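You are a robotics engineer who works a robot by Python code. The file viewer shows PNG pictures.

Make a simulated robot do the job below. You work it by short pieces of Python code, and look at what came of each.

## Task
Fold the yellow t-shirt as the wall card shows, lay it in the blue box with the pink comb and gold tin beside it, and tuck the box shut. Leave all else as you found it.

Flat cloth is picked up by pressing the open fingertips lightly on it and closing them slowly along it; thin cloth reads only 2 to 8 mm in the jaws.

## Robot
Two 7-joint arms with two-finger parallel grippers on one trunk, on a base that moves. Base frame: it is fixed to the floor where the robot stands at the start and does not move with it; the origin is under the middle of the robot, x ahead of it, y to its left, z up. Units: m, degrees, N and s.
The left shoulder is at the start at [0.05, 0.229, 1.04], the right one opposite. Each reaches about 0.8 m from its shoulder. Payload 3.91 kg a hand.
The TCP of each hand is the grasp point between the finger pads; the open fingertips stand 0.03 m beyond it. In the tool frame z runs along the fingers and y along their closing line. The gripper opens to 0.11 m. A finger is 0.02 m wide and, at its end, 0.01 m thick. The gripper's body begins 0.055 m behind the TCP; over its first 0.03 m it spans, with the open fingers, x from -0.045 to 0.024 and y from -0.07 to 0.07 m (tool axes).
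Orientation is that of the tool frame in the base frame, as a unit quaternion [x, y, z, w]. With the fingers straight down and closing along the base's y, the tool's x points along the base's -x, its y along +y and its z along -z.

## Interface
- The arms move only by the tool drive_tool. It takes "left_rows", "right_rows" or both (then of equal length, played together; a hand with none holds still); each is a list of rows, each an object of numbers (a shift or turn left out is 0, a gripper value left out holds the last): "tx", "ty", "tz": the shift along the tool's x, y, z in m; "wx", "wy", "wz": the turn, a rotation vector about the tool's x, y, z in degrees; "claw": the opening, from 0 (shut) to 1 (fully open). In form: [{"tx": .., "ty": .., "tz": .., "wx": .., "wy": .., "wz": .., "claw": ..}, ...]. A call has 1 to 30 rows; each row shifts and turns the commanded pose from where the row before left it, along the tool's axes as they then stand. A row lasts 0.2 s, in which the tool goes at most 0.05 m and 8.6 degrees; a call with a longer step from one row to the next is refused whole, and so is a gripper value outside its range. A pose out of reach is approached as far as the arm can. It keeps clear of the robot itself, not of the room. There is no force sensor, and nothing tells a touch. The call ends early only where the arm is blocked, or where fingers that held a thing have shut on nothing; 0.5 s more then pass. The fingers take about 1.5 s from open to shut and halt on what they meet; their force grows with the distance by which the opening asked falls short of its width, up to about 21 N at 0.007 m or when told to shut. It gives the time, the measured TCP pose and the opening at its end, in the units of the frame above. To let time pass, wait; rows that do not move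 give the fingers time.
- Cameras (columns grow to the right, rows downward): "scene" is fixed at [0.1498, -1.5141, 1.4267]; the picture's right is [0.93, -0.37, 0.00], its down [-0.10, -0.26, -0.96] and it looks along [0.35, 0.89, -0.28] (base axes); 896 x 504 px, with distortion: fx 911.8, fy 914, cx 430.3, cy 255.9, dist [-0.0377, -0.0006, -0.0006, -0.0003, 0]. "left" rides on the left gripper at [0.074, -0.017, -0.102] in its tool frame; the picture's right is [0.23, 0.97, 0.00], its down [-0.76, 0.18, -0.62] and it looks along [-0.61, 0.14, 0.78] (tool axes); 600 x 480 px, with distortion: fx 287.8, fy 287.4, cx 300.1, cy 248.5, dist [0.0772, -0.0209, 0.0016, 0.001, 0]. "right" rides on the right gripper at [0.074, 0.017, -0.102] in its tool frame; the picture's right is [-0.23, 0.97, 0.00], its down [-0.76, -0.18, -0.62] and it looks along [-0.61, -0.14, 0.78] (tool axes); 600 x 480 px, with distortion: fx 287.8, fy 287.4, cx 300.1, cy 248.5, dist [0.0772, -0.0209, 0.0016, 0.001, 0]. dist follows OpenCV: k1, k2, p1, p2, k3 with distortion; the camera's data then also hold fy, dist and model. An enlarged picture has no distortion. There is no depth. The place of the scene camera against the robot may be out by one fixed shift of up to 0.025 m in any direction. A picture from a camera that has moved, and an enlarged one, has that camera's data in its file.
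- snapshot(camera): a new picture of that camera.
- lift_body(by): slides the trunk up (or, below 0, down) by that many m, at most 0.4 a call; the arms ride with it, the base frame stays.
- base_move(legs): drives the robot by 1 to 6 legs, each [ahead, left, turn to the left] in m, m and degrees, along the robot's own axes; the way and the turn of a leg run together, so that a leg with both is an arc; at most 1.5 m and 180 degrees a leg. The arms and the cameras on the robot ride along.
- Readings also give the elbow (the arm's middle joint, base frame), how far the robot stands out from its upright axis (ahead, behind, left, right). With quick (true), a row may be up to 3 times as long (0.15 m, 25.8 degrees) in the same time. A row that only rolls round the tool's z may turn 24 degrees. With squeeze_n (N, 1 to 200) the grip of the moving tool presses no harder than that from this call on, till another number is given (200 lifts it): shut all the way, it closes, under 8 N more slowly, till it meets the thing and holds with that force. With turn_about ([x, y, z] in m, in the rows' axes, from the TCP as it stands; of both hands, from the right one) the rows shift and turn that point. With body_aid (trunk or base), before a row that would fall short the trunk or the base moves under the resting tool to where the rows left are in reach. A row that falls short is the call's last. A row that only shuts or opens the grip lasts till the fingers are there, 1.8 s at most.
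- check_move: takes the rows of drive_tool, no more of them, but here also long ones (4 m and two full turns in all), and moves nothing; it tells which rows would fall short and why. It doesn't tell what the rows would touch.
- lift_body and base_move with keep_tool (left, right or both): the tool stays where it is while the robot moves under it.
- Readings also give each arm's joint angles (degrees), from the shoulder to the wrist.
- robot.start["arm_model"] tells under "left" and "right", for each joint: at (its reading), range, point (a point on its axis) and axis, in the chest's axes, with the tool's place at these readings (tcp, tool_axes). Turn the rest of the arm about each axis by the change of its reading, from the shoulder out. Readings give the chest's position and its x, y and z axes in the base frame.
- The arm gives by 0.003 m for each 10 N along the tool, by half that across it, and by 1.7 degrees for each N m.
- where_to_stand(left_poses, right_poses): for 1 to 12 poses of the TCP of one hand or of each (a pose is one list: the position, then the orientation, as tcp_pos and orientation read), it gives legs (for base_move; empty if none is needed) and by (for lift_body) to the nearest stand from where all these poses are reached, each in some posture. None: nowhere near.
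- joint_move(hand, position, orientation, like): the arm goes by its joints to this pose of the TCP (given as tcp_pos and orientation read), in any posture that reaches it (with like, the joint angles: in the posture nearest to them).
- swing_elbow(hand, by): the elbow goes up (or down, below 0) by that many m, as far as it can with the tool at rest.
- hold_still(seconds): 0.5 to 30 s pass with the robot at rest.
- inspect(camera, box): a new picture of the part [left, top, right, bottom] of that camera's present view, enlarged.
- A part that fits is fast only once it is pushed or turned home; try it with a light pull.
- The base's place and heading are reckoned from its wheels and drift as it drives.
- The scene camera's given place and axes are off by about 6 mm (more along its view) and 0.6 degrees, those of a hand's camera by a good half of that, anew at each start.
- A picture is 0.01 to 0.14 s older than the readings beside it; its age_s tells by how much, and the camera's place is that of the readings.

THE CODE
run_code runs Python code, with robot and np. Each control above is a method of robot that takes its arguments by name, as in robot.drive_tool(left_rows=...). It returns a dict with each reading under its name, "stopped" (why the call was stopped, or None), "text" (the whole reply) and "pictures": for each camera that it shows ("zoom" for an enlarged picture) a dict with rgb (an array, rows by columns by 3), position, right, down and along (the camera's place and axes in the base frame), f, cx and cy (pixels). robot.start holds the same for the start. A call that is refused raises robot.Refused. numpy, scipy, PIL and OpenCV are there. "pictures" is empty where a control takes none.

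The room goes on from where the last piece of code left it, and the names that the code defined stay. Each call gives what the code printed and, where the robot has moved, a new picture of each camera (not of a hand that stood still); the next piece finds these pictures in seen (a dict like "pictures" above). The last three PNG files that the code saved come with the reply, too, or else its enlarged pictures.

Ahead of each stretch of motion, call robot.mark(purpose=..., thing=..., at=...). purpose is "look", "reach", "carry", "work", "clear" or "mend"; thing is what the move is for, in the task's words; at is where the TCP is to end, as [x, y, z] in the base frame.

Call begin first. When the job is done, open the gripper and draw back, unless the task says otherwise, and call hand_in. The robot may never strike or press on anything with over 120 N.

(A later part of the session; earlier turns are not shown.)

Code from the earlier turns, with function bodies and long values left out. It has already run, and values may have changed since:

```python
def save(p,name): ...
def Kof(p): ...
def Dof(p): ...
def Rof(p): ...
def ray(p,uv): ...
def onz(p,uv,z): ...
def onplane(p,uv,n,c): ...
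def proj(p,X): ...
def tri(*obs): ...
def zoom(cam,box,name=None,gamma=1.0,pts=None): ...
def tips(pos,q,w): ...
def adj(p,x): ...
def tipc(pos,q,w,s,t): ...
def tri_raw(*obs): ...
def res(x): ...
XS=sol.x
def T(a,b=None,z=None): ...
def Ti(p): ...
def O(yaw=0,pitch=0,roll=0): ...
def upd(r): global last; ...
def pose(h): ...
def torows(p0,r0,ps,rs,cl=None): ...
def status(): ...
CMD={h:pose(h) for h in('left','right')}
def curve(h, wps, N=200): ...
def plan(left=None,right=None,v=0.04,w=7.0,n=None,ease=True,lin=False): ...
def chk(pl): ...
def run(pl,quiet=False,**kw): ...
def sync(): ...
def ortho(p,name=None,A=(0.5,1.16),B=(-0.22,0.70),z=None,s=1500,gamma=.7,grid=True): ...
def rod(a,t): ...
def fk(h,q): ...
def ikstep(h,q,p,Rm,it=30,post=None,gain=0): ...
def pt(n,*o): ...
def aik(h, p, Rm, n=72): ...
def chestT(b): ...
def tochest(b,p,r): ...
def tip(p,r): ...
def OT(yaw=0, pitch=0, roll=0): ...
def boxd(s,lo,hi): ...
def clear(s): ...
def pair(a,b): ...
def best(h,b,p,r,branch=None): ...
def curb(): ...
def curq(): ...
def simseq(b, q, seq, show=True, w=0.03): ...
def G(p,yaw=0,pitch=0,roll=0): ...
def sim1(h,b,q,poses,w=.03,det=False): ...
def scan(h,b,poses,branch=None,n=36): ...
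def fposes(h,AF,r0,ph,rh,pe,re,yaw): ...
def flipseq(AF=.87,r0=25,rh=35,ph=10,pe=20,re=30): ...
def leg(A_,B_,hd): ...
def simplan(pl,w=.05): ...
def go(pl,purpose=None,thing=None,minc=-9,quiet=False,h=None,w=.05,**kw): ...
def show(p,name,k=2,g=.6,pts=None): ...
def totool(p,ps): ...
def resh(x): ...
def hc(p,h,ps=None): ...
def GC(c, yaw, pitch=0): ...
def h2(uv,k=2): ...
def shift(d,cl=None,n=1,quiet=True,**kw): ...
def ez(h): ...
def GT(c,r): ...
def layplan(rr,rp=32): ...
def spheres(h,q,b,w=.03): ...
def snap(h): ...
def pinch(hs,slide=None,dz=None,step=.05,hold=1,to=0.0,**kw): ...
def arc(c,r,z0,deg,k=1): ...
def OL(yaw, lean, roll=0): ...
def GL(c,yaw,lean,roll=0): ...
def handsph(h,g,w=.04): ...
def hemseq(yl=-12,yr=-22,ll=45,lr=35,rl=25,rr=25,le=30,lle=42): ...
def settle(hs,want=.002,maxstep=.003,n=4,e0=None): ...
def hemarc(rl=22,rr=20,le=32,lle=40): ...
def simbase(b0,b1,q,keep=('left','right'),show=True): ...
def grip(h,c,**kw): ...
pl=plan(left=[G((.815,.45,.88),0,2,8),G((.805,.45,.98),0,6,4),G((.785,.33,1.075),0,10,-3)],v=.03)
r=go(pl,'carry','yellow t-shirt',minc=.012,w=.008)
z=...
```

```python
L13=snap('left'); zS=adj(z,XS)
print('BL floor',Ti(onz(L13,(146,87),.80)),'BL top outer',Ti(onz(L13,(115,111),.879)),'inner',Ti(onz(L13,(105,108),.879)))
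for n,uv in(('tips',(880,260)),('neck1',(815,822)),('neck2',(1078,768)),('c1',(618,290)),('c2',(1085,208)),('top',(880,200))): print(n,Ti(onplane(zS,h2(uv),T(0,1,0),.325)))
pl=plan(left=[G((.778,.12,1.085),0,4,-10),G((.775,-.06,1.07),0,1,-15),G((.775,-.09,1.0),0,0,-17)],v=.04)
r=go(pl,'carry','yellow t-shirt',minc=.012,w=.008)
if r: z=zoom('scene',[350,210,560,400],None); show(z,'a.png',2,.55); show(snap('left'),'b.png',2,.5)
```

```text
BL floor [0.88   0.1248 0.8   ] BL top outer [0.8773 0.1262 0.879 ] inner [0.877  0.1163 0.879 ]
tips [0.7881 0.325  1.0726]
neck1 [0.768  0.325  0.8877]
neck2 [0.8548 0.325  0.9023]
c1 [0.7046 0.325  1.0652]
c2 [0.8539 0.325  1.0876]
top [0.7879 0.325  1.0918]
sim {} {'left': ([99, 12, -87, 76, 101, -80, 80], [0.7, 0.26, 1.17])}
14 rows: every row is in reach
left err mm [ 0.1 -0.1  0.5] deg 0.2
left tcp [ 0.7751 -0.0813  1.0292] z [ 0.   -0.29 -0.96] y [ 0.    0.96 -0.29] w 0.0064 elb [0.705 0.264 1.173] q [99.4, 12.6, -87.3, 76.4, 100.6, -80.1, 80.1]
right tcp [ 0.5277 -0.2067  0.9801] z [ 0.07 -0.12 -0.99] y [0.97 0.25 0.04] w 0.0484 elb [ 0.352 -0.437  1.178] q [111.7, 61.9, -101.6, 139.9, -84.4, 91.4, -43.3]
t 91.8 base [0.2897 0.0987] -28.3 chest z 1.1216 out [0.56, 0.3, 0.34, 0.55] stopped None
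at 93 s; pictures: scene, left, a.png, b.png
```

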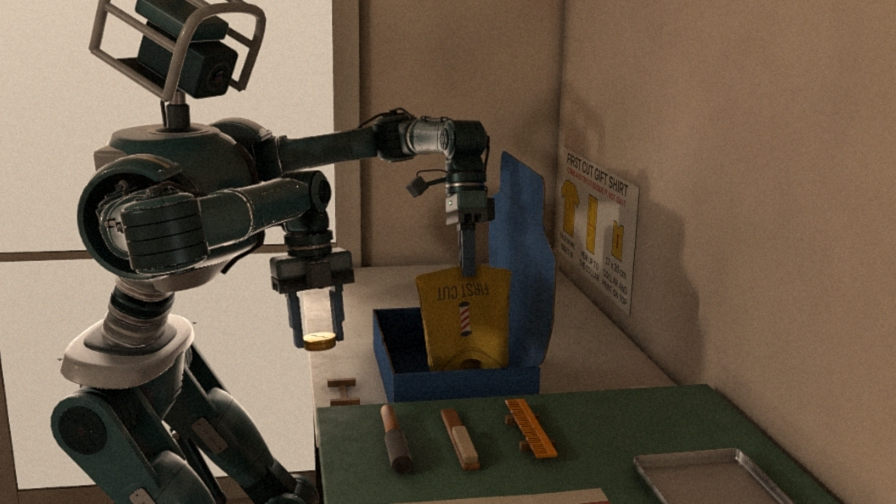

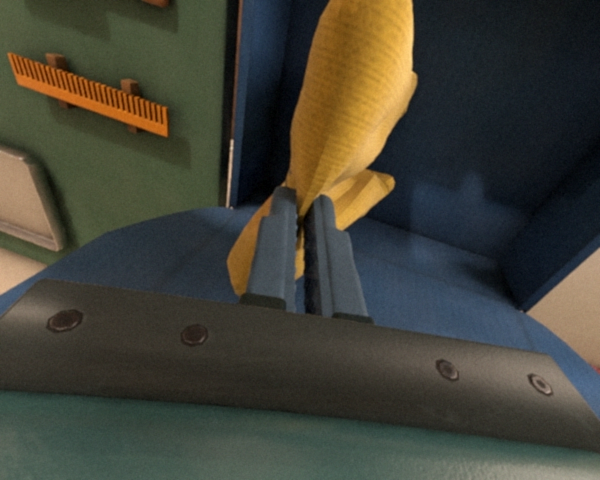

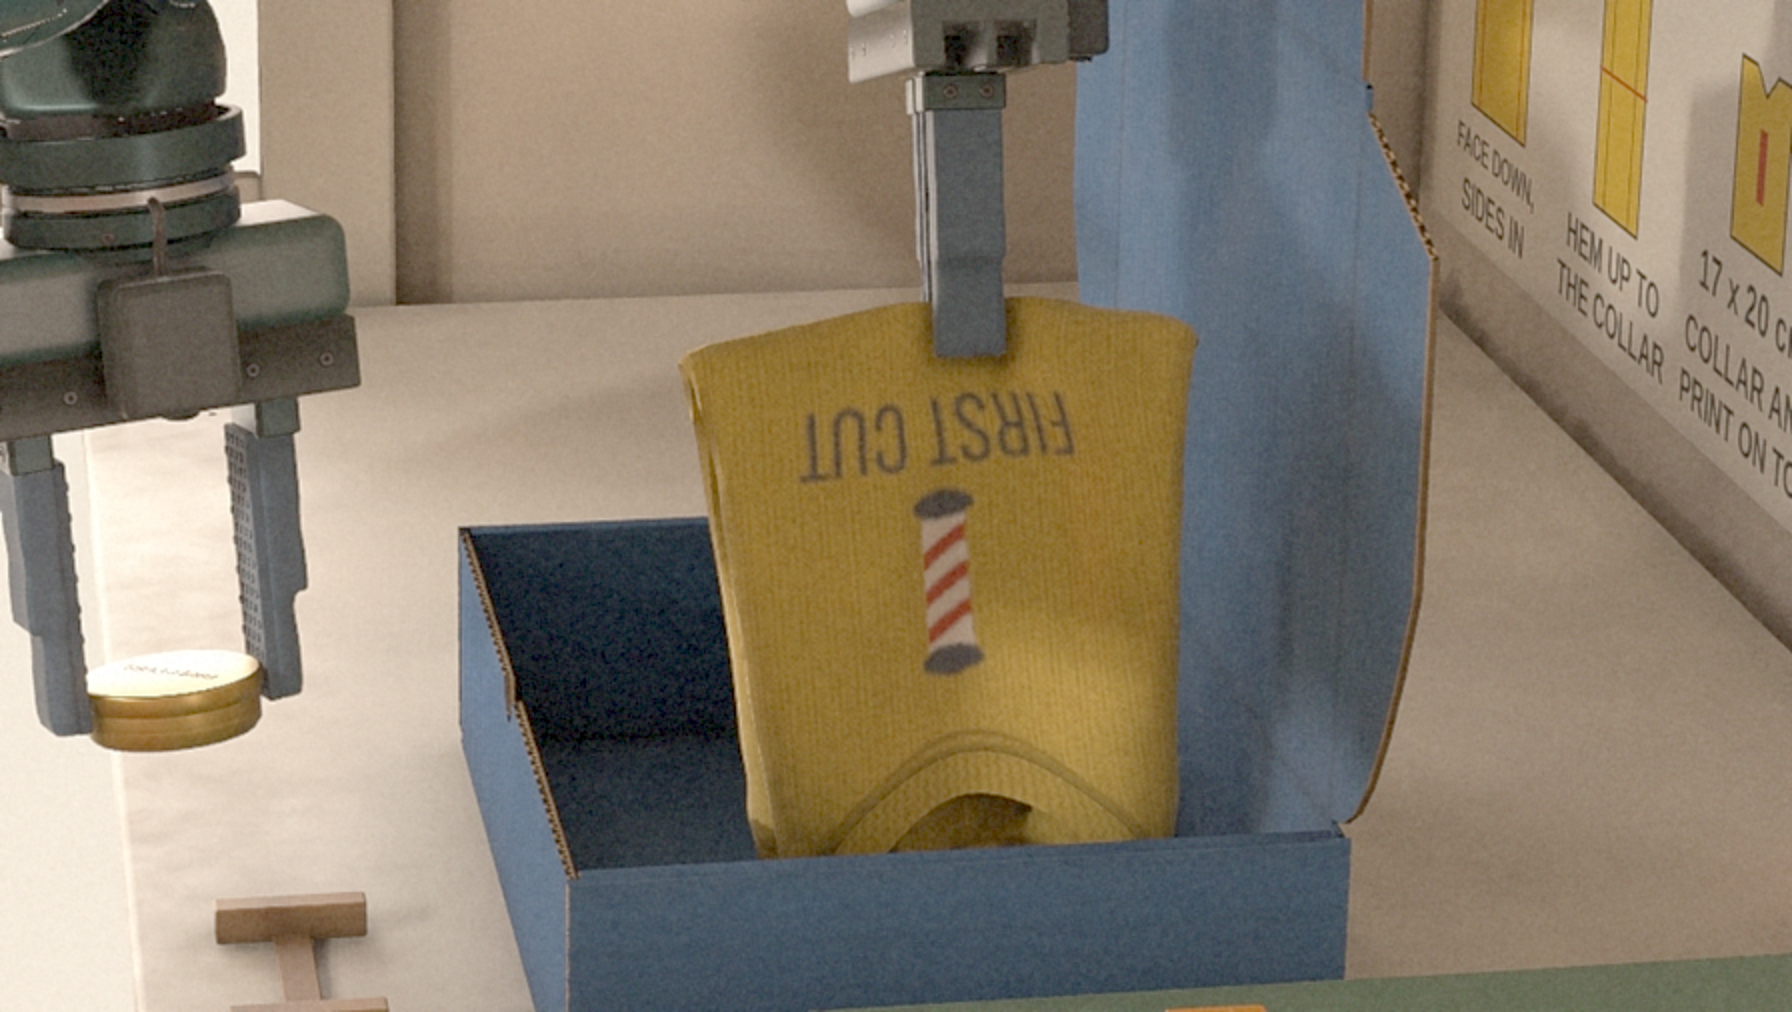

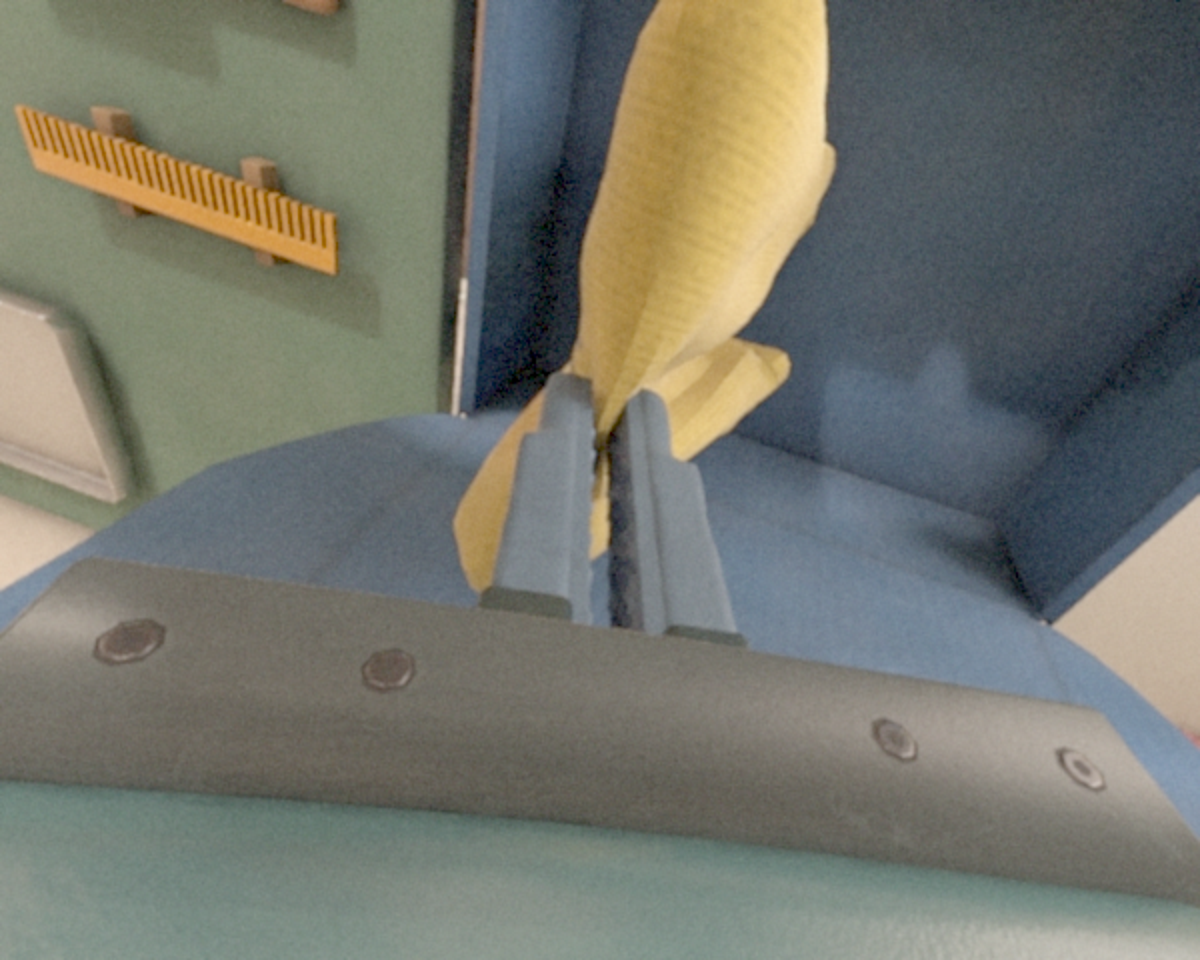

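```python
L14=snap('left')
print('hem far corner',[Ti(onz(L14,(395,183),z_)).round(3) for z_ in(.82,.835,.85)],'BR top',Ti(onz(L14,(232,208),.879)),'BL top',Ti(onz(L14,(522,311),.879)),'BL floor',Ti(onz(L14,(497,260),.802)))
pl=plan(left=[G((.78,-.125,.995),0,0,-22),G((.78,-.118,.972),0,0,-26),G((.78,-.075,.94),0,0,-32),G((.78,-.01,.895),0,0,-32),G((.78,.045,.85),0,0,-22),G((.78,.072,.824),0,0,-11)],v=.024)
r=go(pl,'carry','yellow t-shirt',minc=.004,w=.008)
if r: z=zoom('scene',[350,250,560,400],None); show(z,'a.png',2,.55); show(snap('left'),'b.png',2,.5)
```

```text
hem far corner [array([ 0.813, -0.028,  0.82 ]), array([ 0.808, -0.03 ,  0.835]), array([ 0.802, -0.032,  0.85 ])] BR top [ 0.8758 -0.1809  0.879 ] BL top [0.8702 0.1217 0.879 ] BL floor [0.8675 0.1167 0.802 ]
sim {'llid': 0.046, 'lbox': 0.009} {'left': ([85, 37, -98, 98, 87, -69, 76], [0.69, 0.4, 1.09])}
15 rows: every row is in reach
left err mm [ 0.3 -0.4  1.8] deg 0.2
left tcp [0.7803 0.0773 0.8552] z [ 0.   -0.19 -0.98] y [ 0.    0.98 -0.19] w 0.0064 elb [0.694 0.398 1.095] q [84.8, 37.6, -97.5, 98.2, 86.8, -69.3, 76.5]
right tcp [ 0.5276 -0.2067  0.9801] z [ 0.07 -0.12 -0.99] y [0.97 0.25 0.04] w 0.0484 elb [ 0.352 -0.437  1.178] q [111.8, 61.9, -101.5, 139.9, -84.3, 91.5, -43.3]
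t 96.5 base [0.2897 0.0987] -28.3 chest z 1.1207 out [0.52, 0.3, 0.47, 0.55] stopped None
at 98 s; pictures: scene, left, a.png, b.png
```

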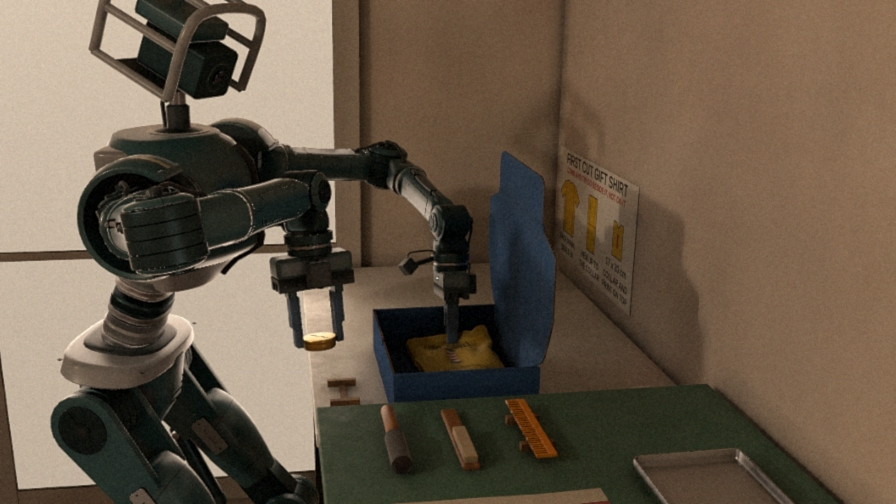

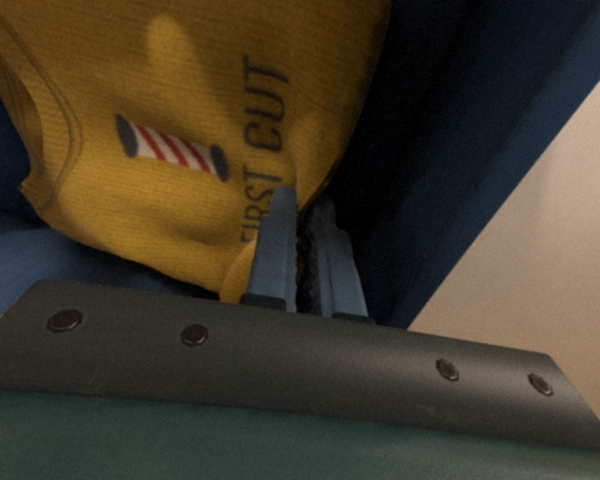

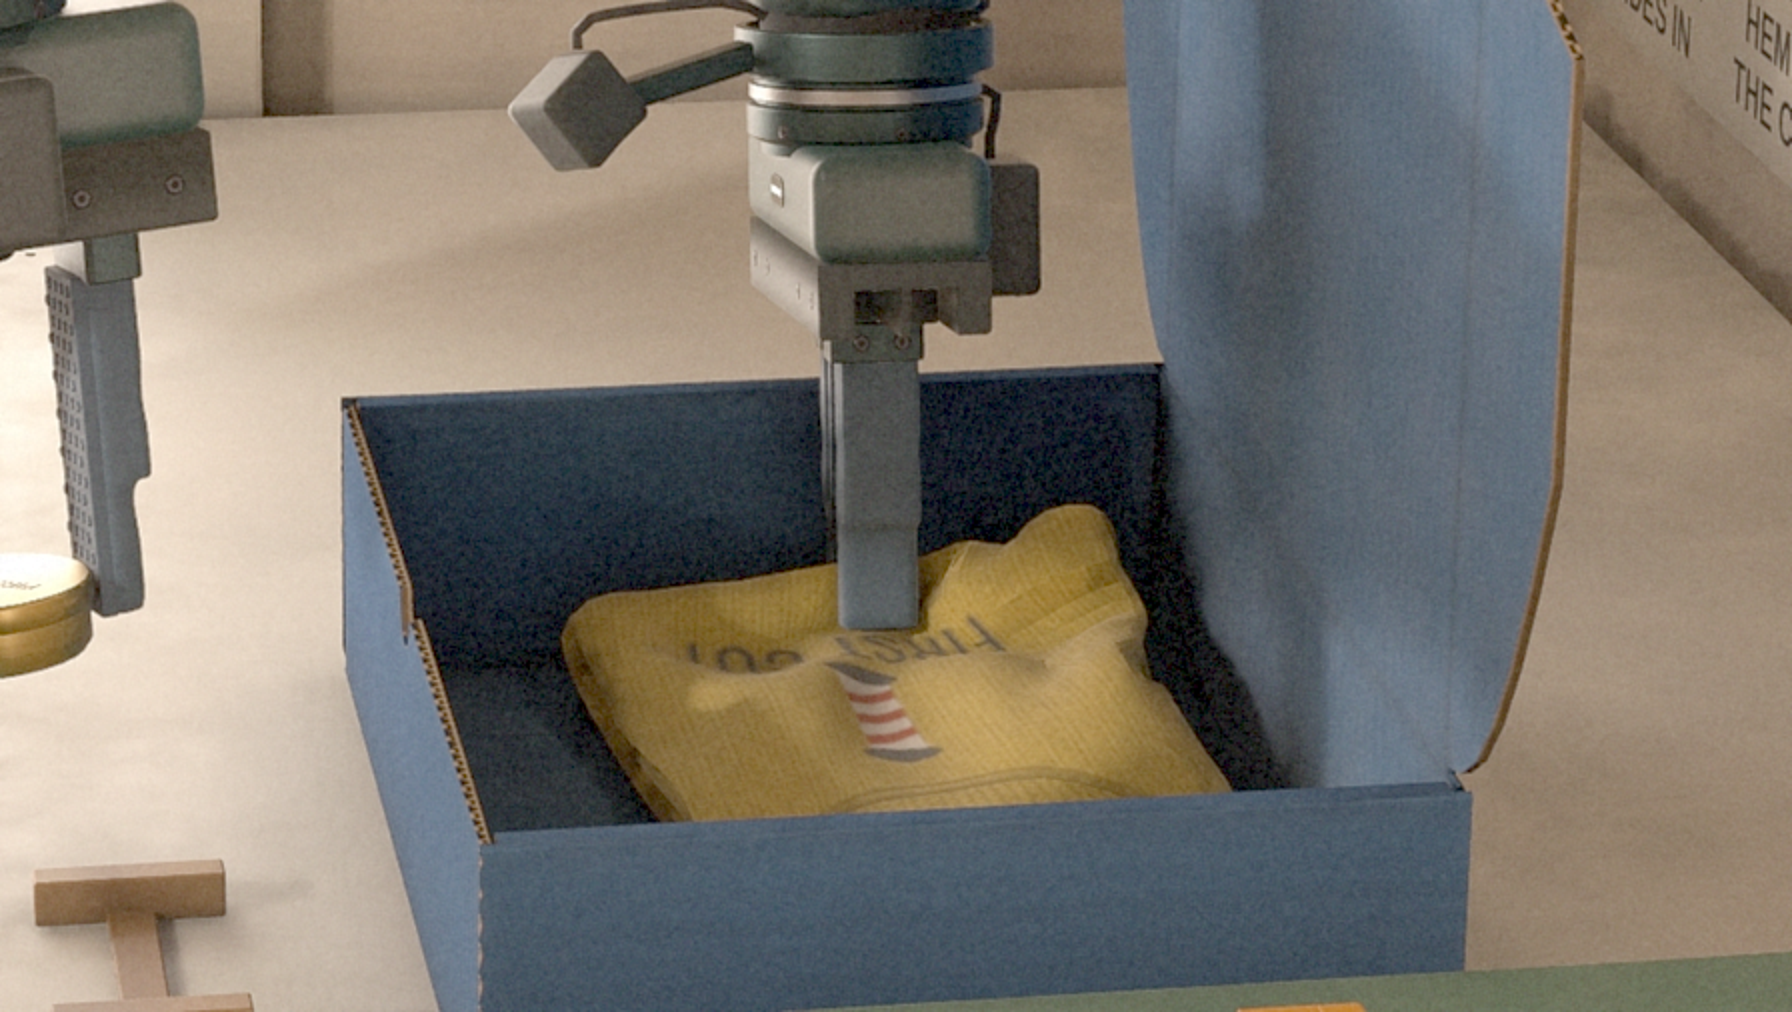

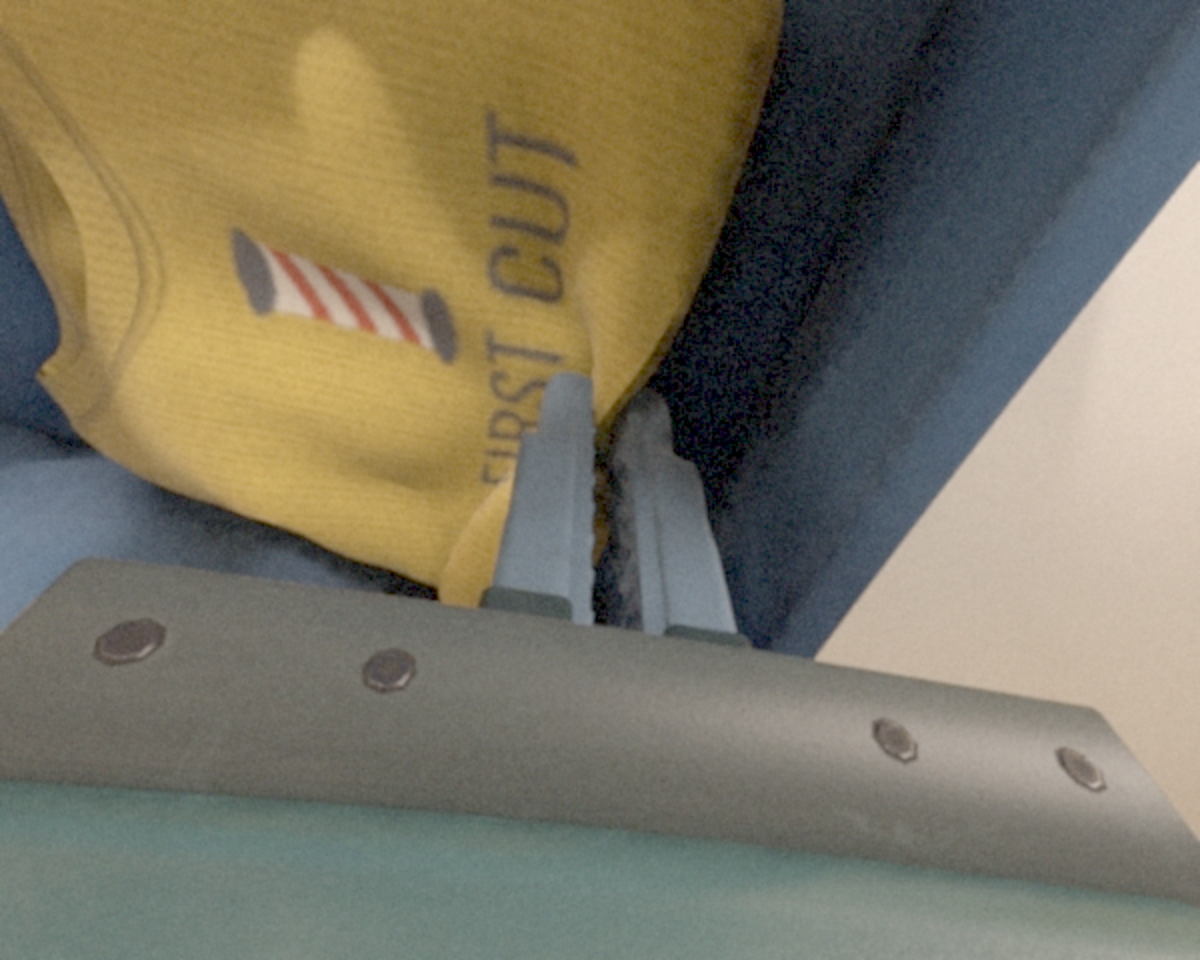

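```python
pl=plan(left=[G((.78,.076,.826),0,0,-5)+(.17,),G((.78,.083,.828),0,0,0),G((.78,.083,.86),0,0,0),G((.77,.075,.93),0,3,-3)],v=.018)
r=go(pl,'clear','yellow t-shirt',minc=.001,w=.019)
if r: z=zoom('scene',[350,270,560,400],None); show(z,'a.png',2,.55); L15=snap('left'); show(L15,'b.png',2,.5); ortho(L15,'c.png',A=(.62,.9),B=(-.2,.15),s=3000,z=.82,gamma=.5)
```

```text
sim {'llid': 0.046, 'lbox': 0.003} {'left': ([97, 34, -94, 101, 93, -85, 82], [0.7, 0.38, 1.15])}
10 rows: every row is in reach
left err mm [0.2 0.6 1.4] deg 0.3
left tcp [0.7686 0.0772 0.9613] z [ 0.05 -0.05 -1.  ] y [-0.    1.   -0.05] w 0.0184 elb [0.699 0.381 1.153] q [97.3, 34.5, -93.9, 101.1, 93.6, -85.9, 82.3]
right tcp [ 0.5276 -0.2067  0.9801] z [ 0.07 -0.12 -0.99] y [0.97 0.25 0.04] w 0.0484 elb [ 0.352 -0.437  1.178] q [111.9, 61.9, -101.5, 139.9, -84.2, 91.6, -43.3]
t 101.1 base [0.2897 0.0987] -28.3 chest z 1.1203 out [0.51, 0.3, 0.45, 0.55] stopped None
at 101 s; pictures: scene, left, a.png, b.png, c.png
```

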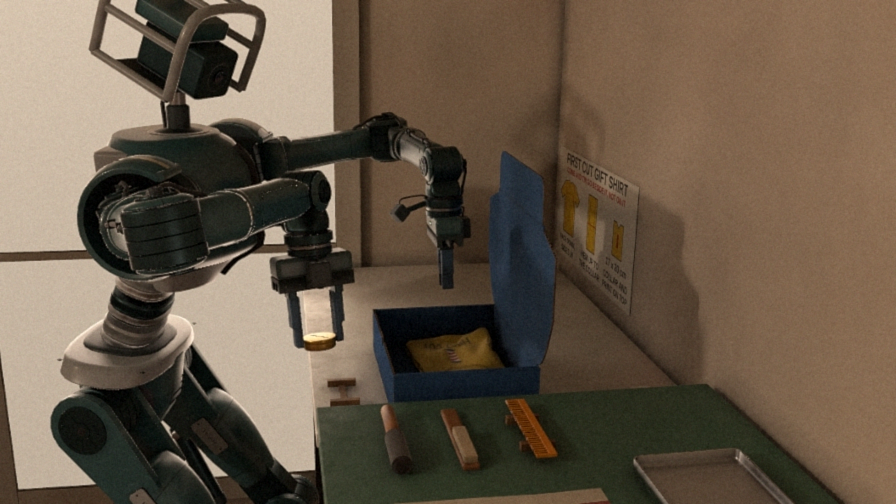

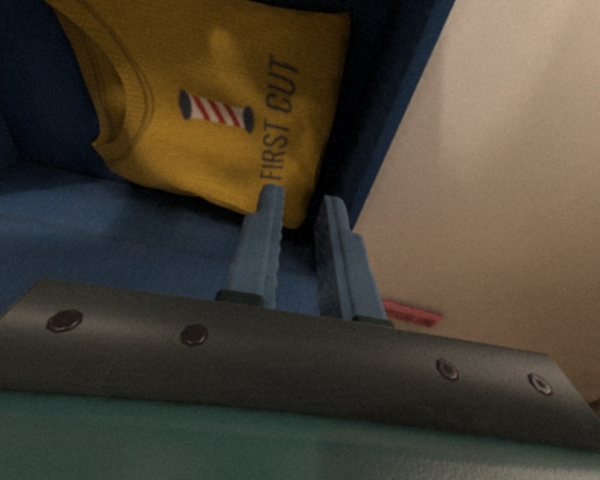

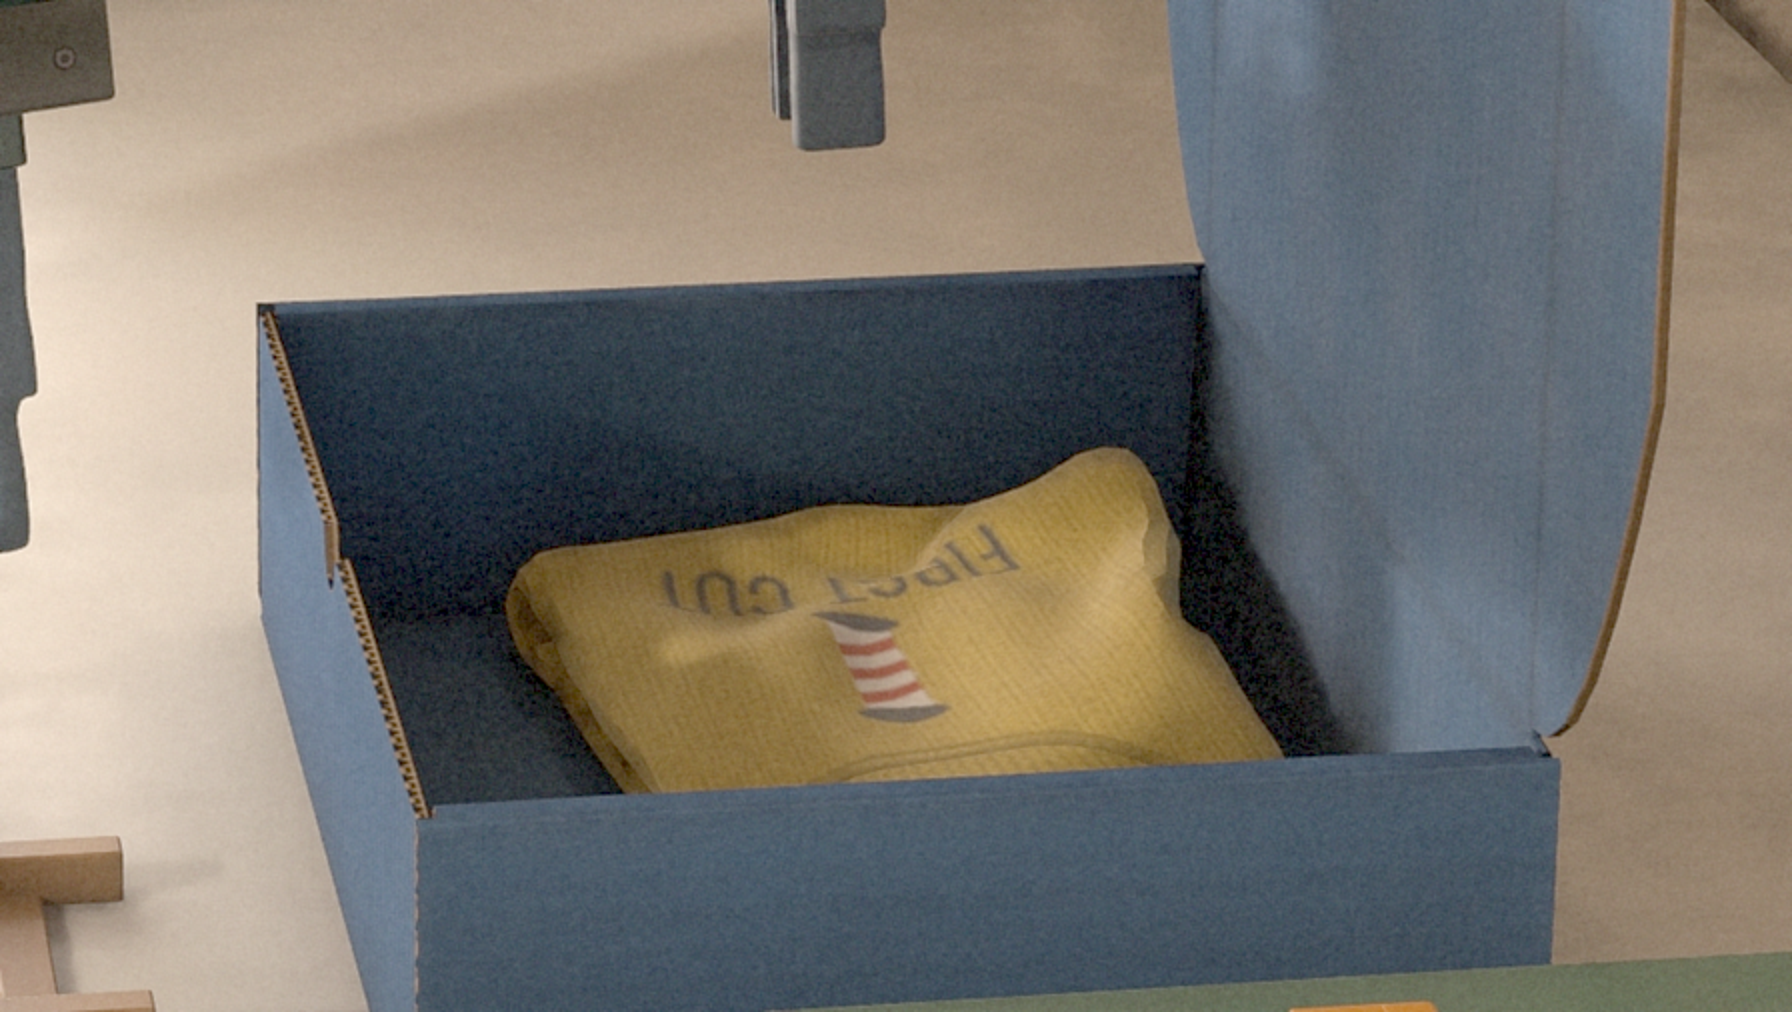

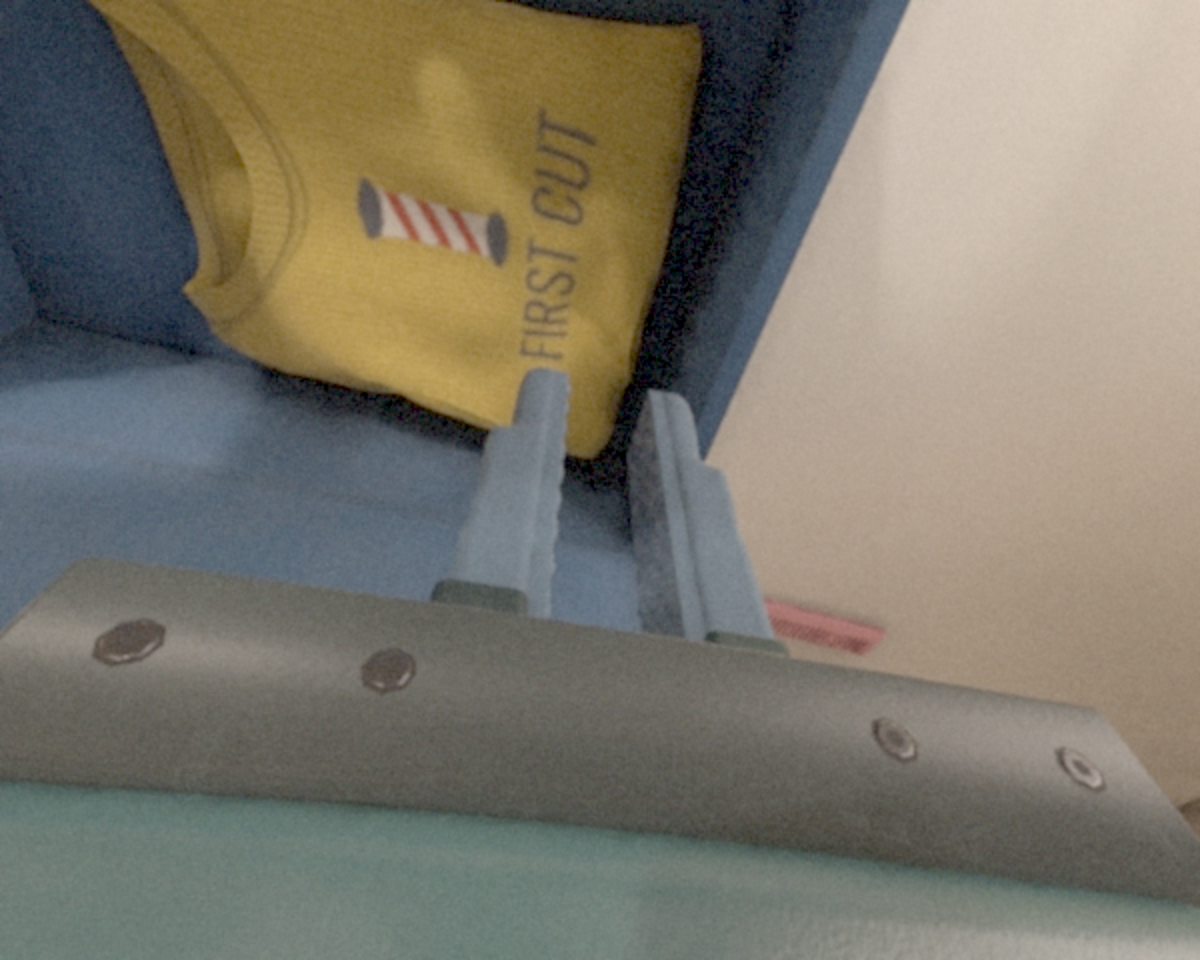

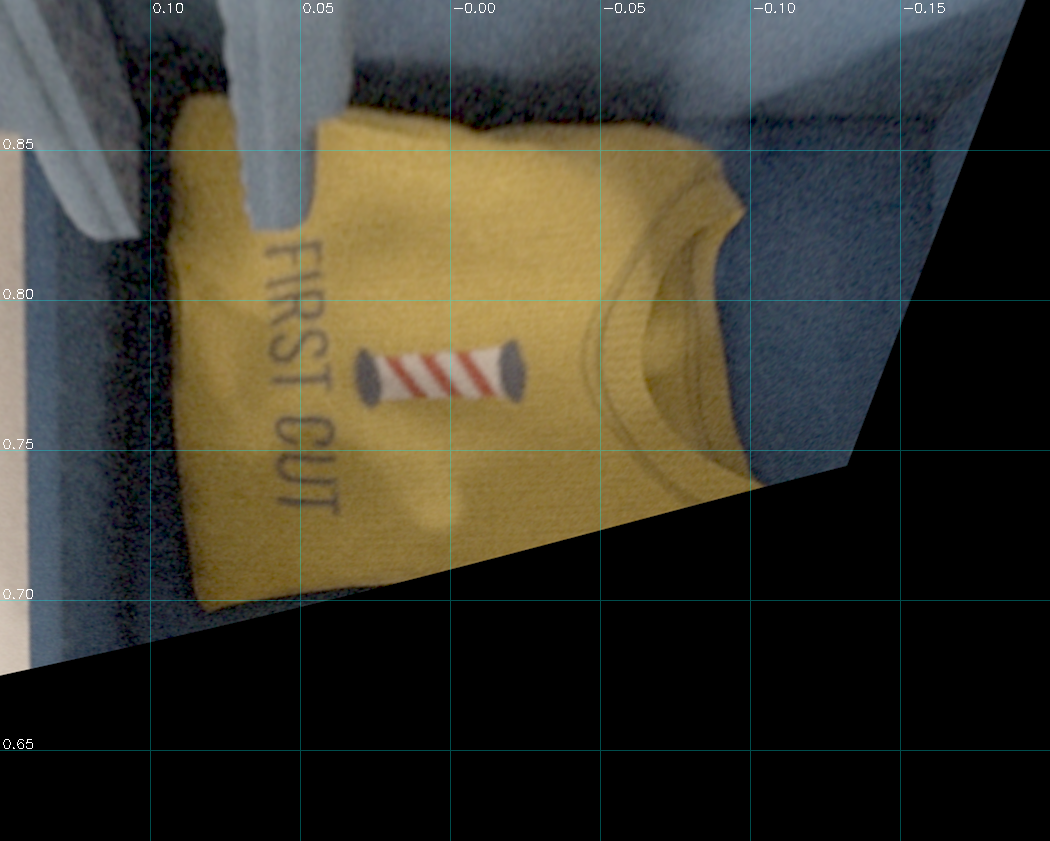

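```python
zS=adj(z,XS)
pt('far corner',(zS,h2((1115,450))),(L15,h2((590,445))))
pt('near corner',(zS,h2((530,560))),(L15,h2((695,30))))
pt('pole top',(zS,h2((903,714))),(L15,h2((371,208))))
pt('pole bot',(zS,h2((858,621))),(L15,h2((498,237))))
pt('F',(zS,h2((1015,566))),(L15,h2((523,358))))
pt('T',(zS,h2((668,607))),(L15,h2((543,125))))
pt('box BL top',(zS,h2((1200,266))),(L15,h2((705,460))))
z2=zoom('scene',[395,315,515,380],None); show(z2,'a.png',2,.5)
z3=zoom('left',[60,0,360,240],None); show(z3,'b.png',2,.45)
```

```text
far corner [0.8422 0.0825 0.8468] [0.0012, 0.0012]
near corner [0.7007 0.08   0.8289] [0.0034, 0.0034]
pole top [ 0.7733 -0.0179  0.8266] [0.0001, 0.0001]
pole bot [0.7709 0.0292 0.8295] [0.0012, 0.0012]
F [0.8124 0.046  0.8347] [0.0007, 0.0007]
T [0.7305 0.0402 0.8314] [0.0004, 0.0004]
box BL top [0.8549 0.1341 0.8602] [0.0244, 0.0244]
at 101 s; pictures: a.png, b.png
```

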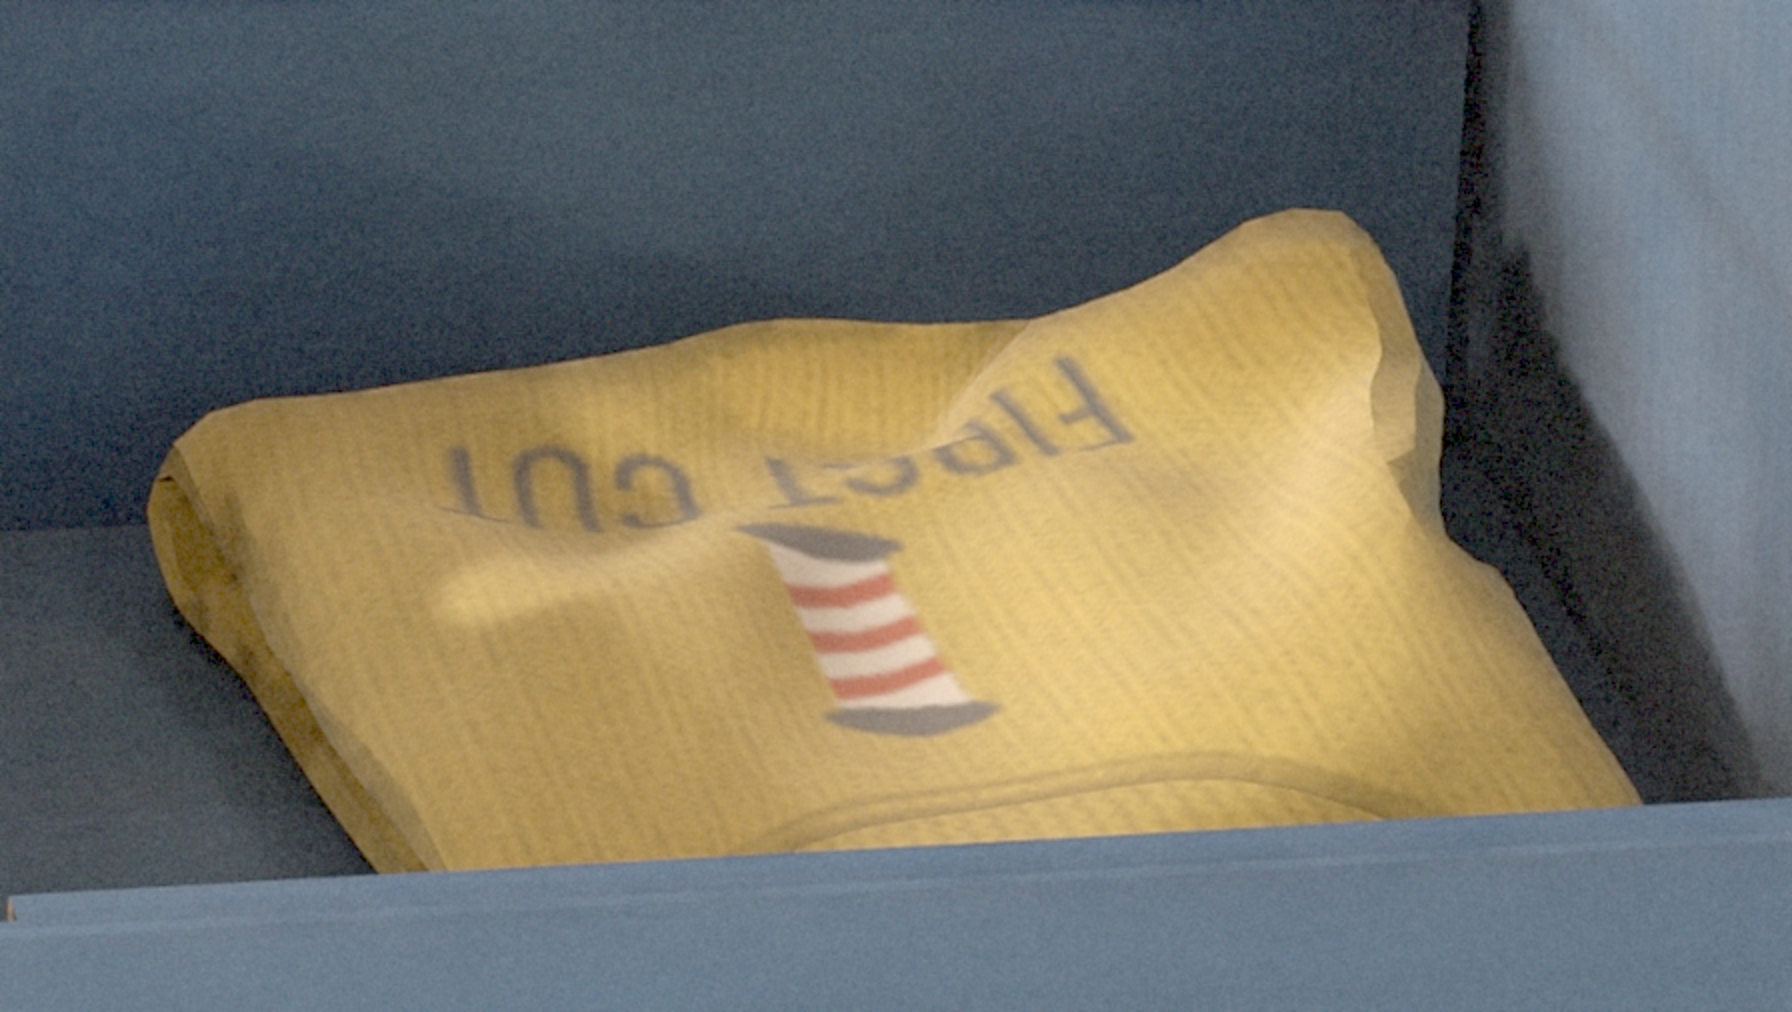

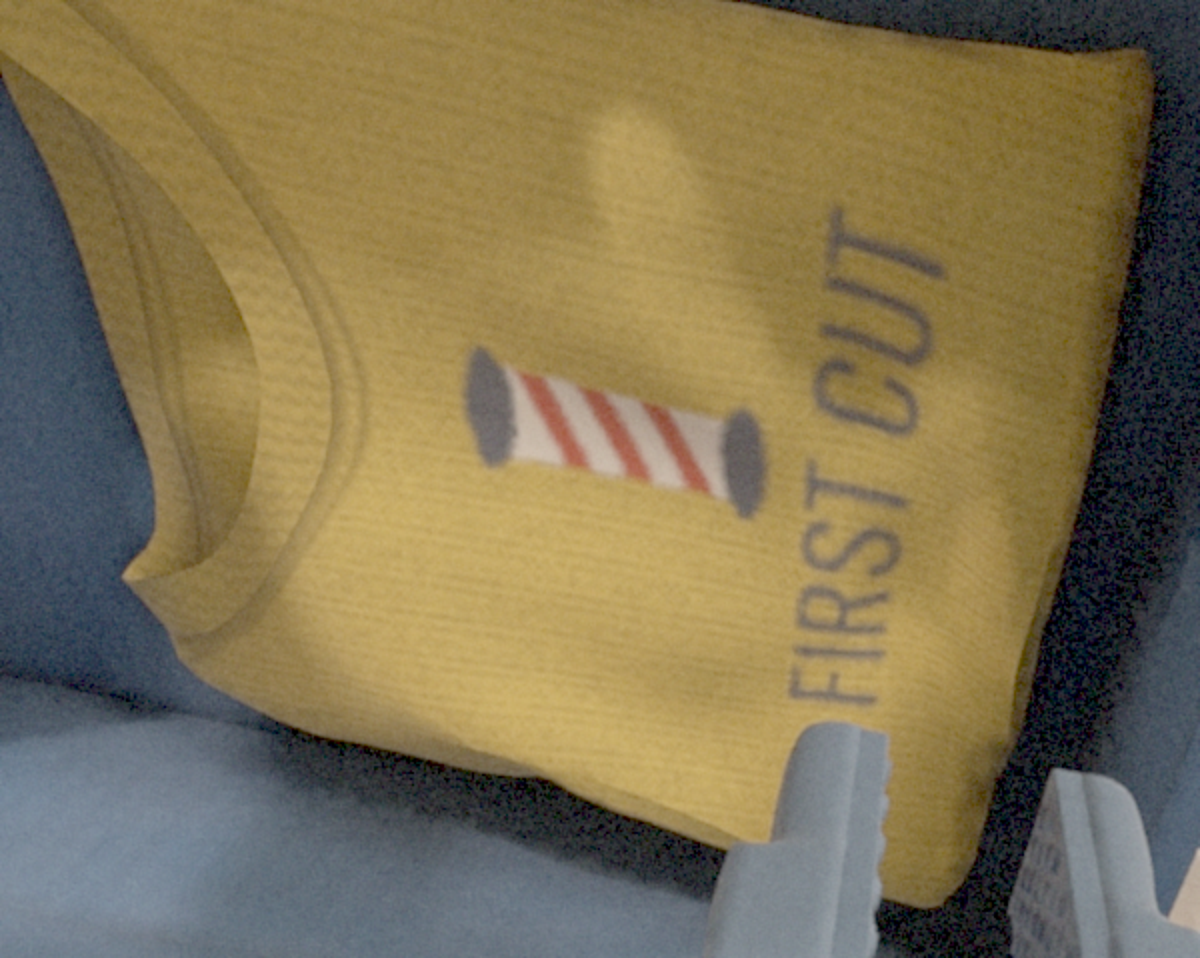

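```python
pl=plan(left=[G((.822,.068,.875),0,14,0),G((.832,.070,.845),0,16,0),G((.836,.074,.818),0,16,0)],
        right=[G((.62,-.17,.94),-82,4,0),G((.68,-.142,.915),-88,1,0),G((.70,-.137,.895),-90,0,0)],v=.032)
r=go(pl,'work','yellow t-shirt',minc=.001,w=.019)
if r:
    R16=snap('right'); show(R16,'b.png',2,.55); ortho(R16,'c.png',A=(.62,.9),B=(-.22,.05),s=3000,z=.807,gamma=.5)
    z=zoom('scene',[350,270,560,400],None); show(z,'a.png',2,.55)
```

```text
sim {'llid': 0.018, 'lbox': 0.012, 'rbox': 0.027} {'left': ([88, 29, -104, 93, 71, -73, 84], [0.7, 0.36, 1.11]), 'right': ([99, 32, -103, 100, -83, 81, -39], [0.5, -0.36, 1.16])}
9 rows: every row is in reach
left err mm [0.3 0.4 2.1] deg 0.2
right err mm [-0.2 -0.5  0.2] deg 0.2
left tcp [0.828  0.0744 0.8489] z [ 0.27 -0.   -0.96] y [ 0.  1. -0.] w 0.0184 elb [0.706 0.356 1.113] q [89.6, 29.7, -105.5, 93.6, 72.2, -71.9, 84.7]
right tcp [ 0.6998 -0.1375  0.9252] z [ 0.  0. -1.] y [1. 0. 0.] w 0.0484 elb [ 0.497 -0.356  1.16 ] q [99.1, 31.8, -102.6, 99.7, -83.6, 80.9, -39.2]
t 103.3 base [0.2897 0.0987] -28.3 chest z 1.1205 out [0.55, 0.3, 0.43, 0.44] stopped None
at 103 s; pictures: scene, right, left, b.png, c.png, a.png
```

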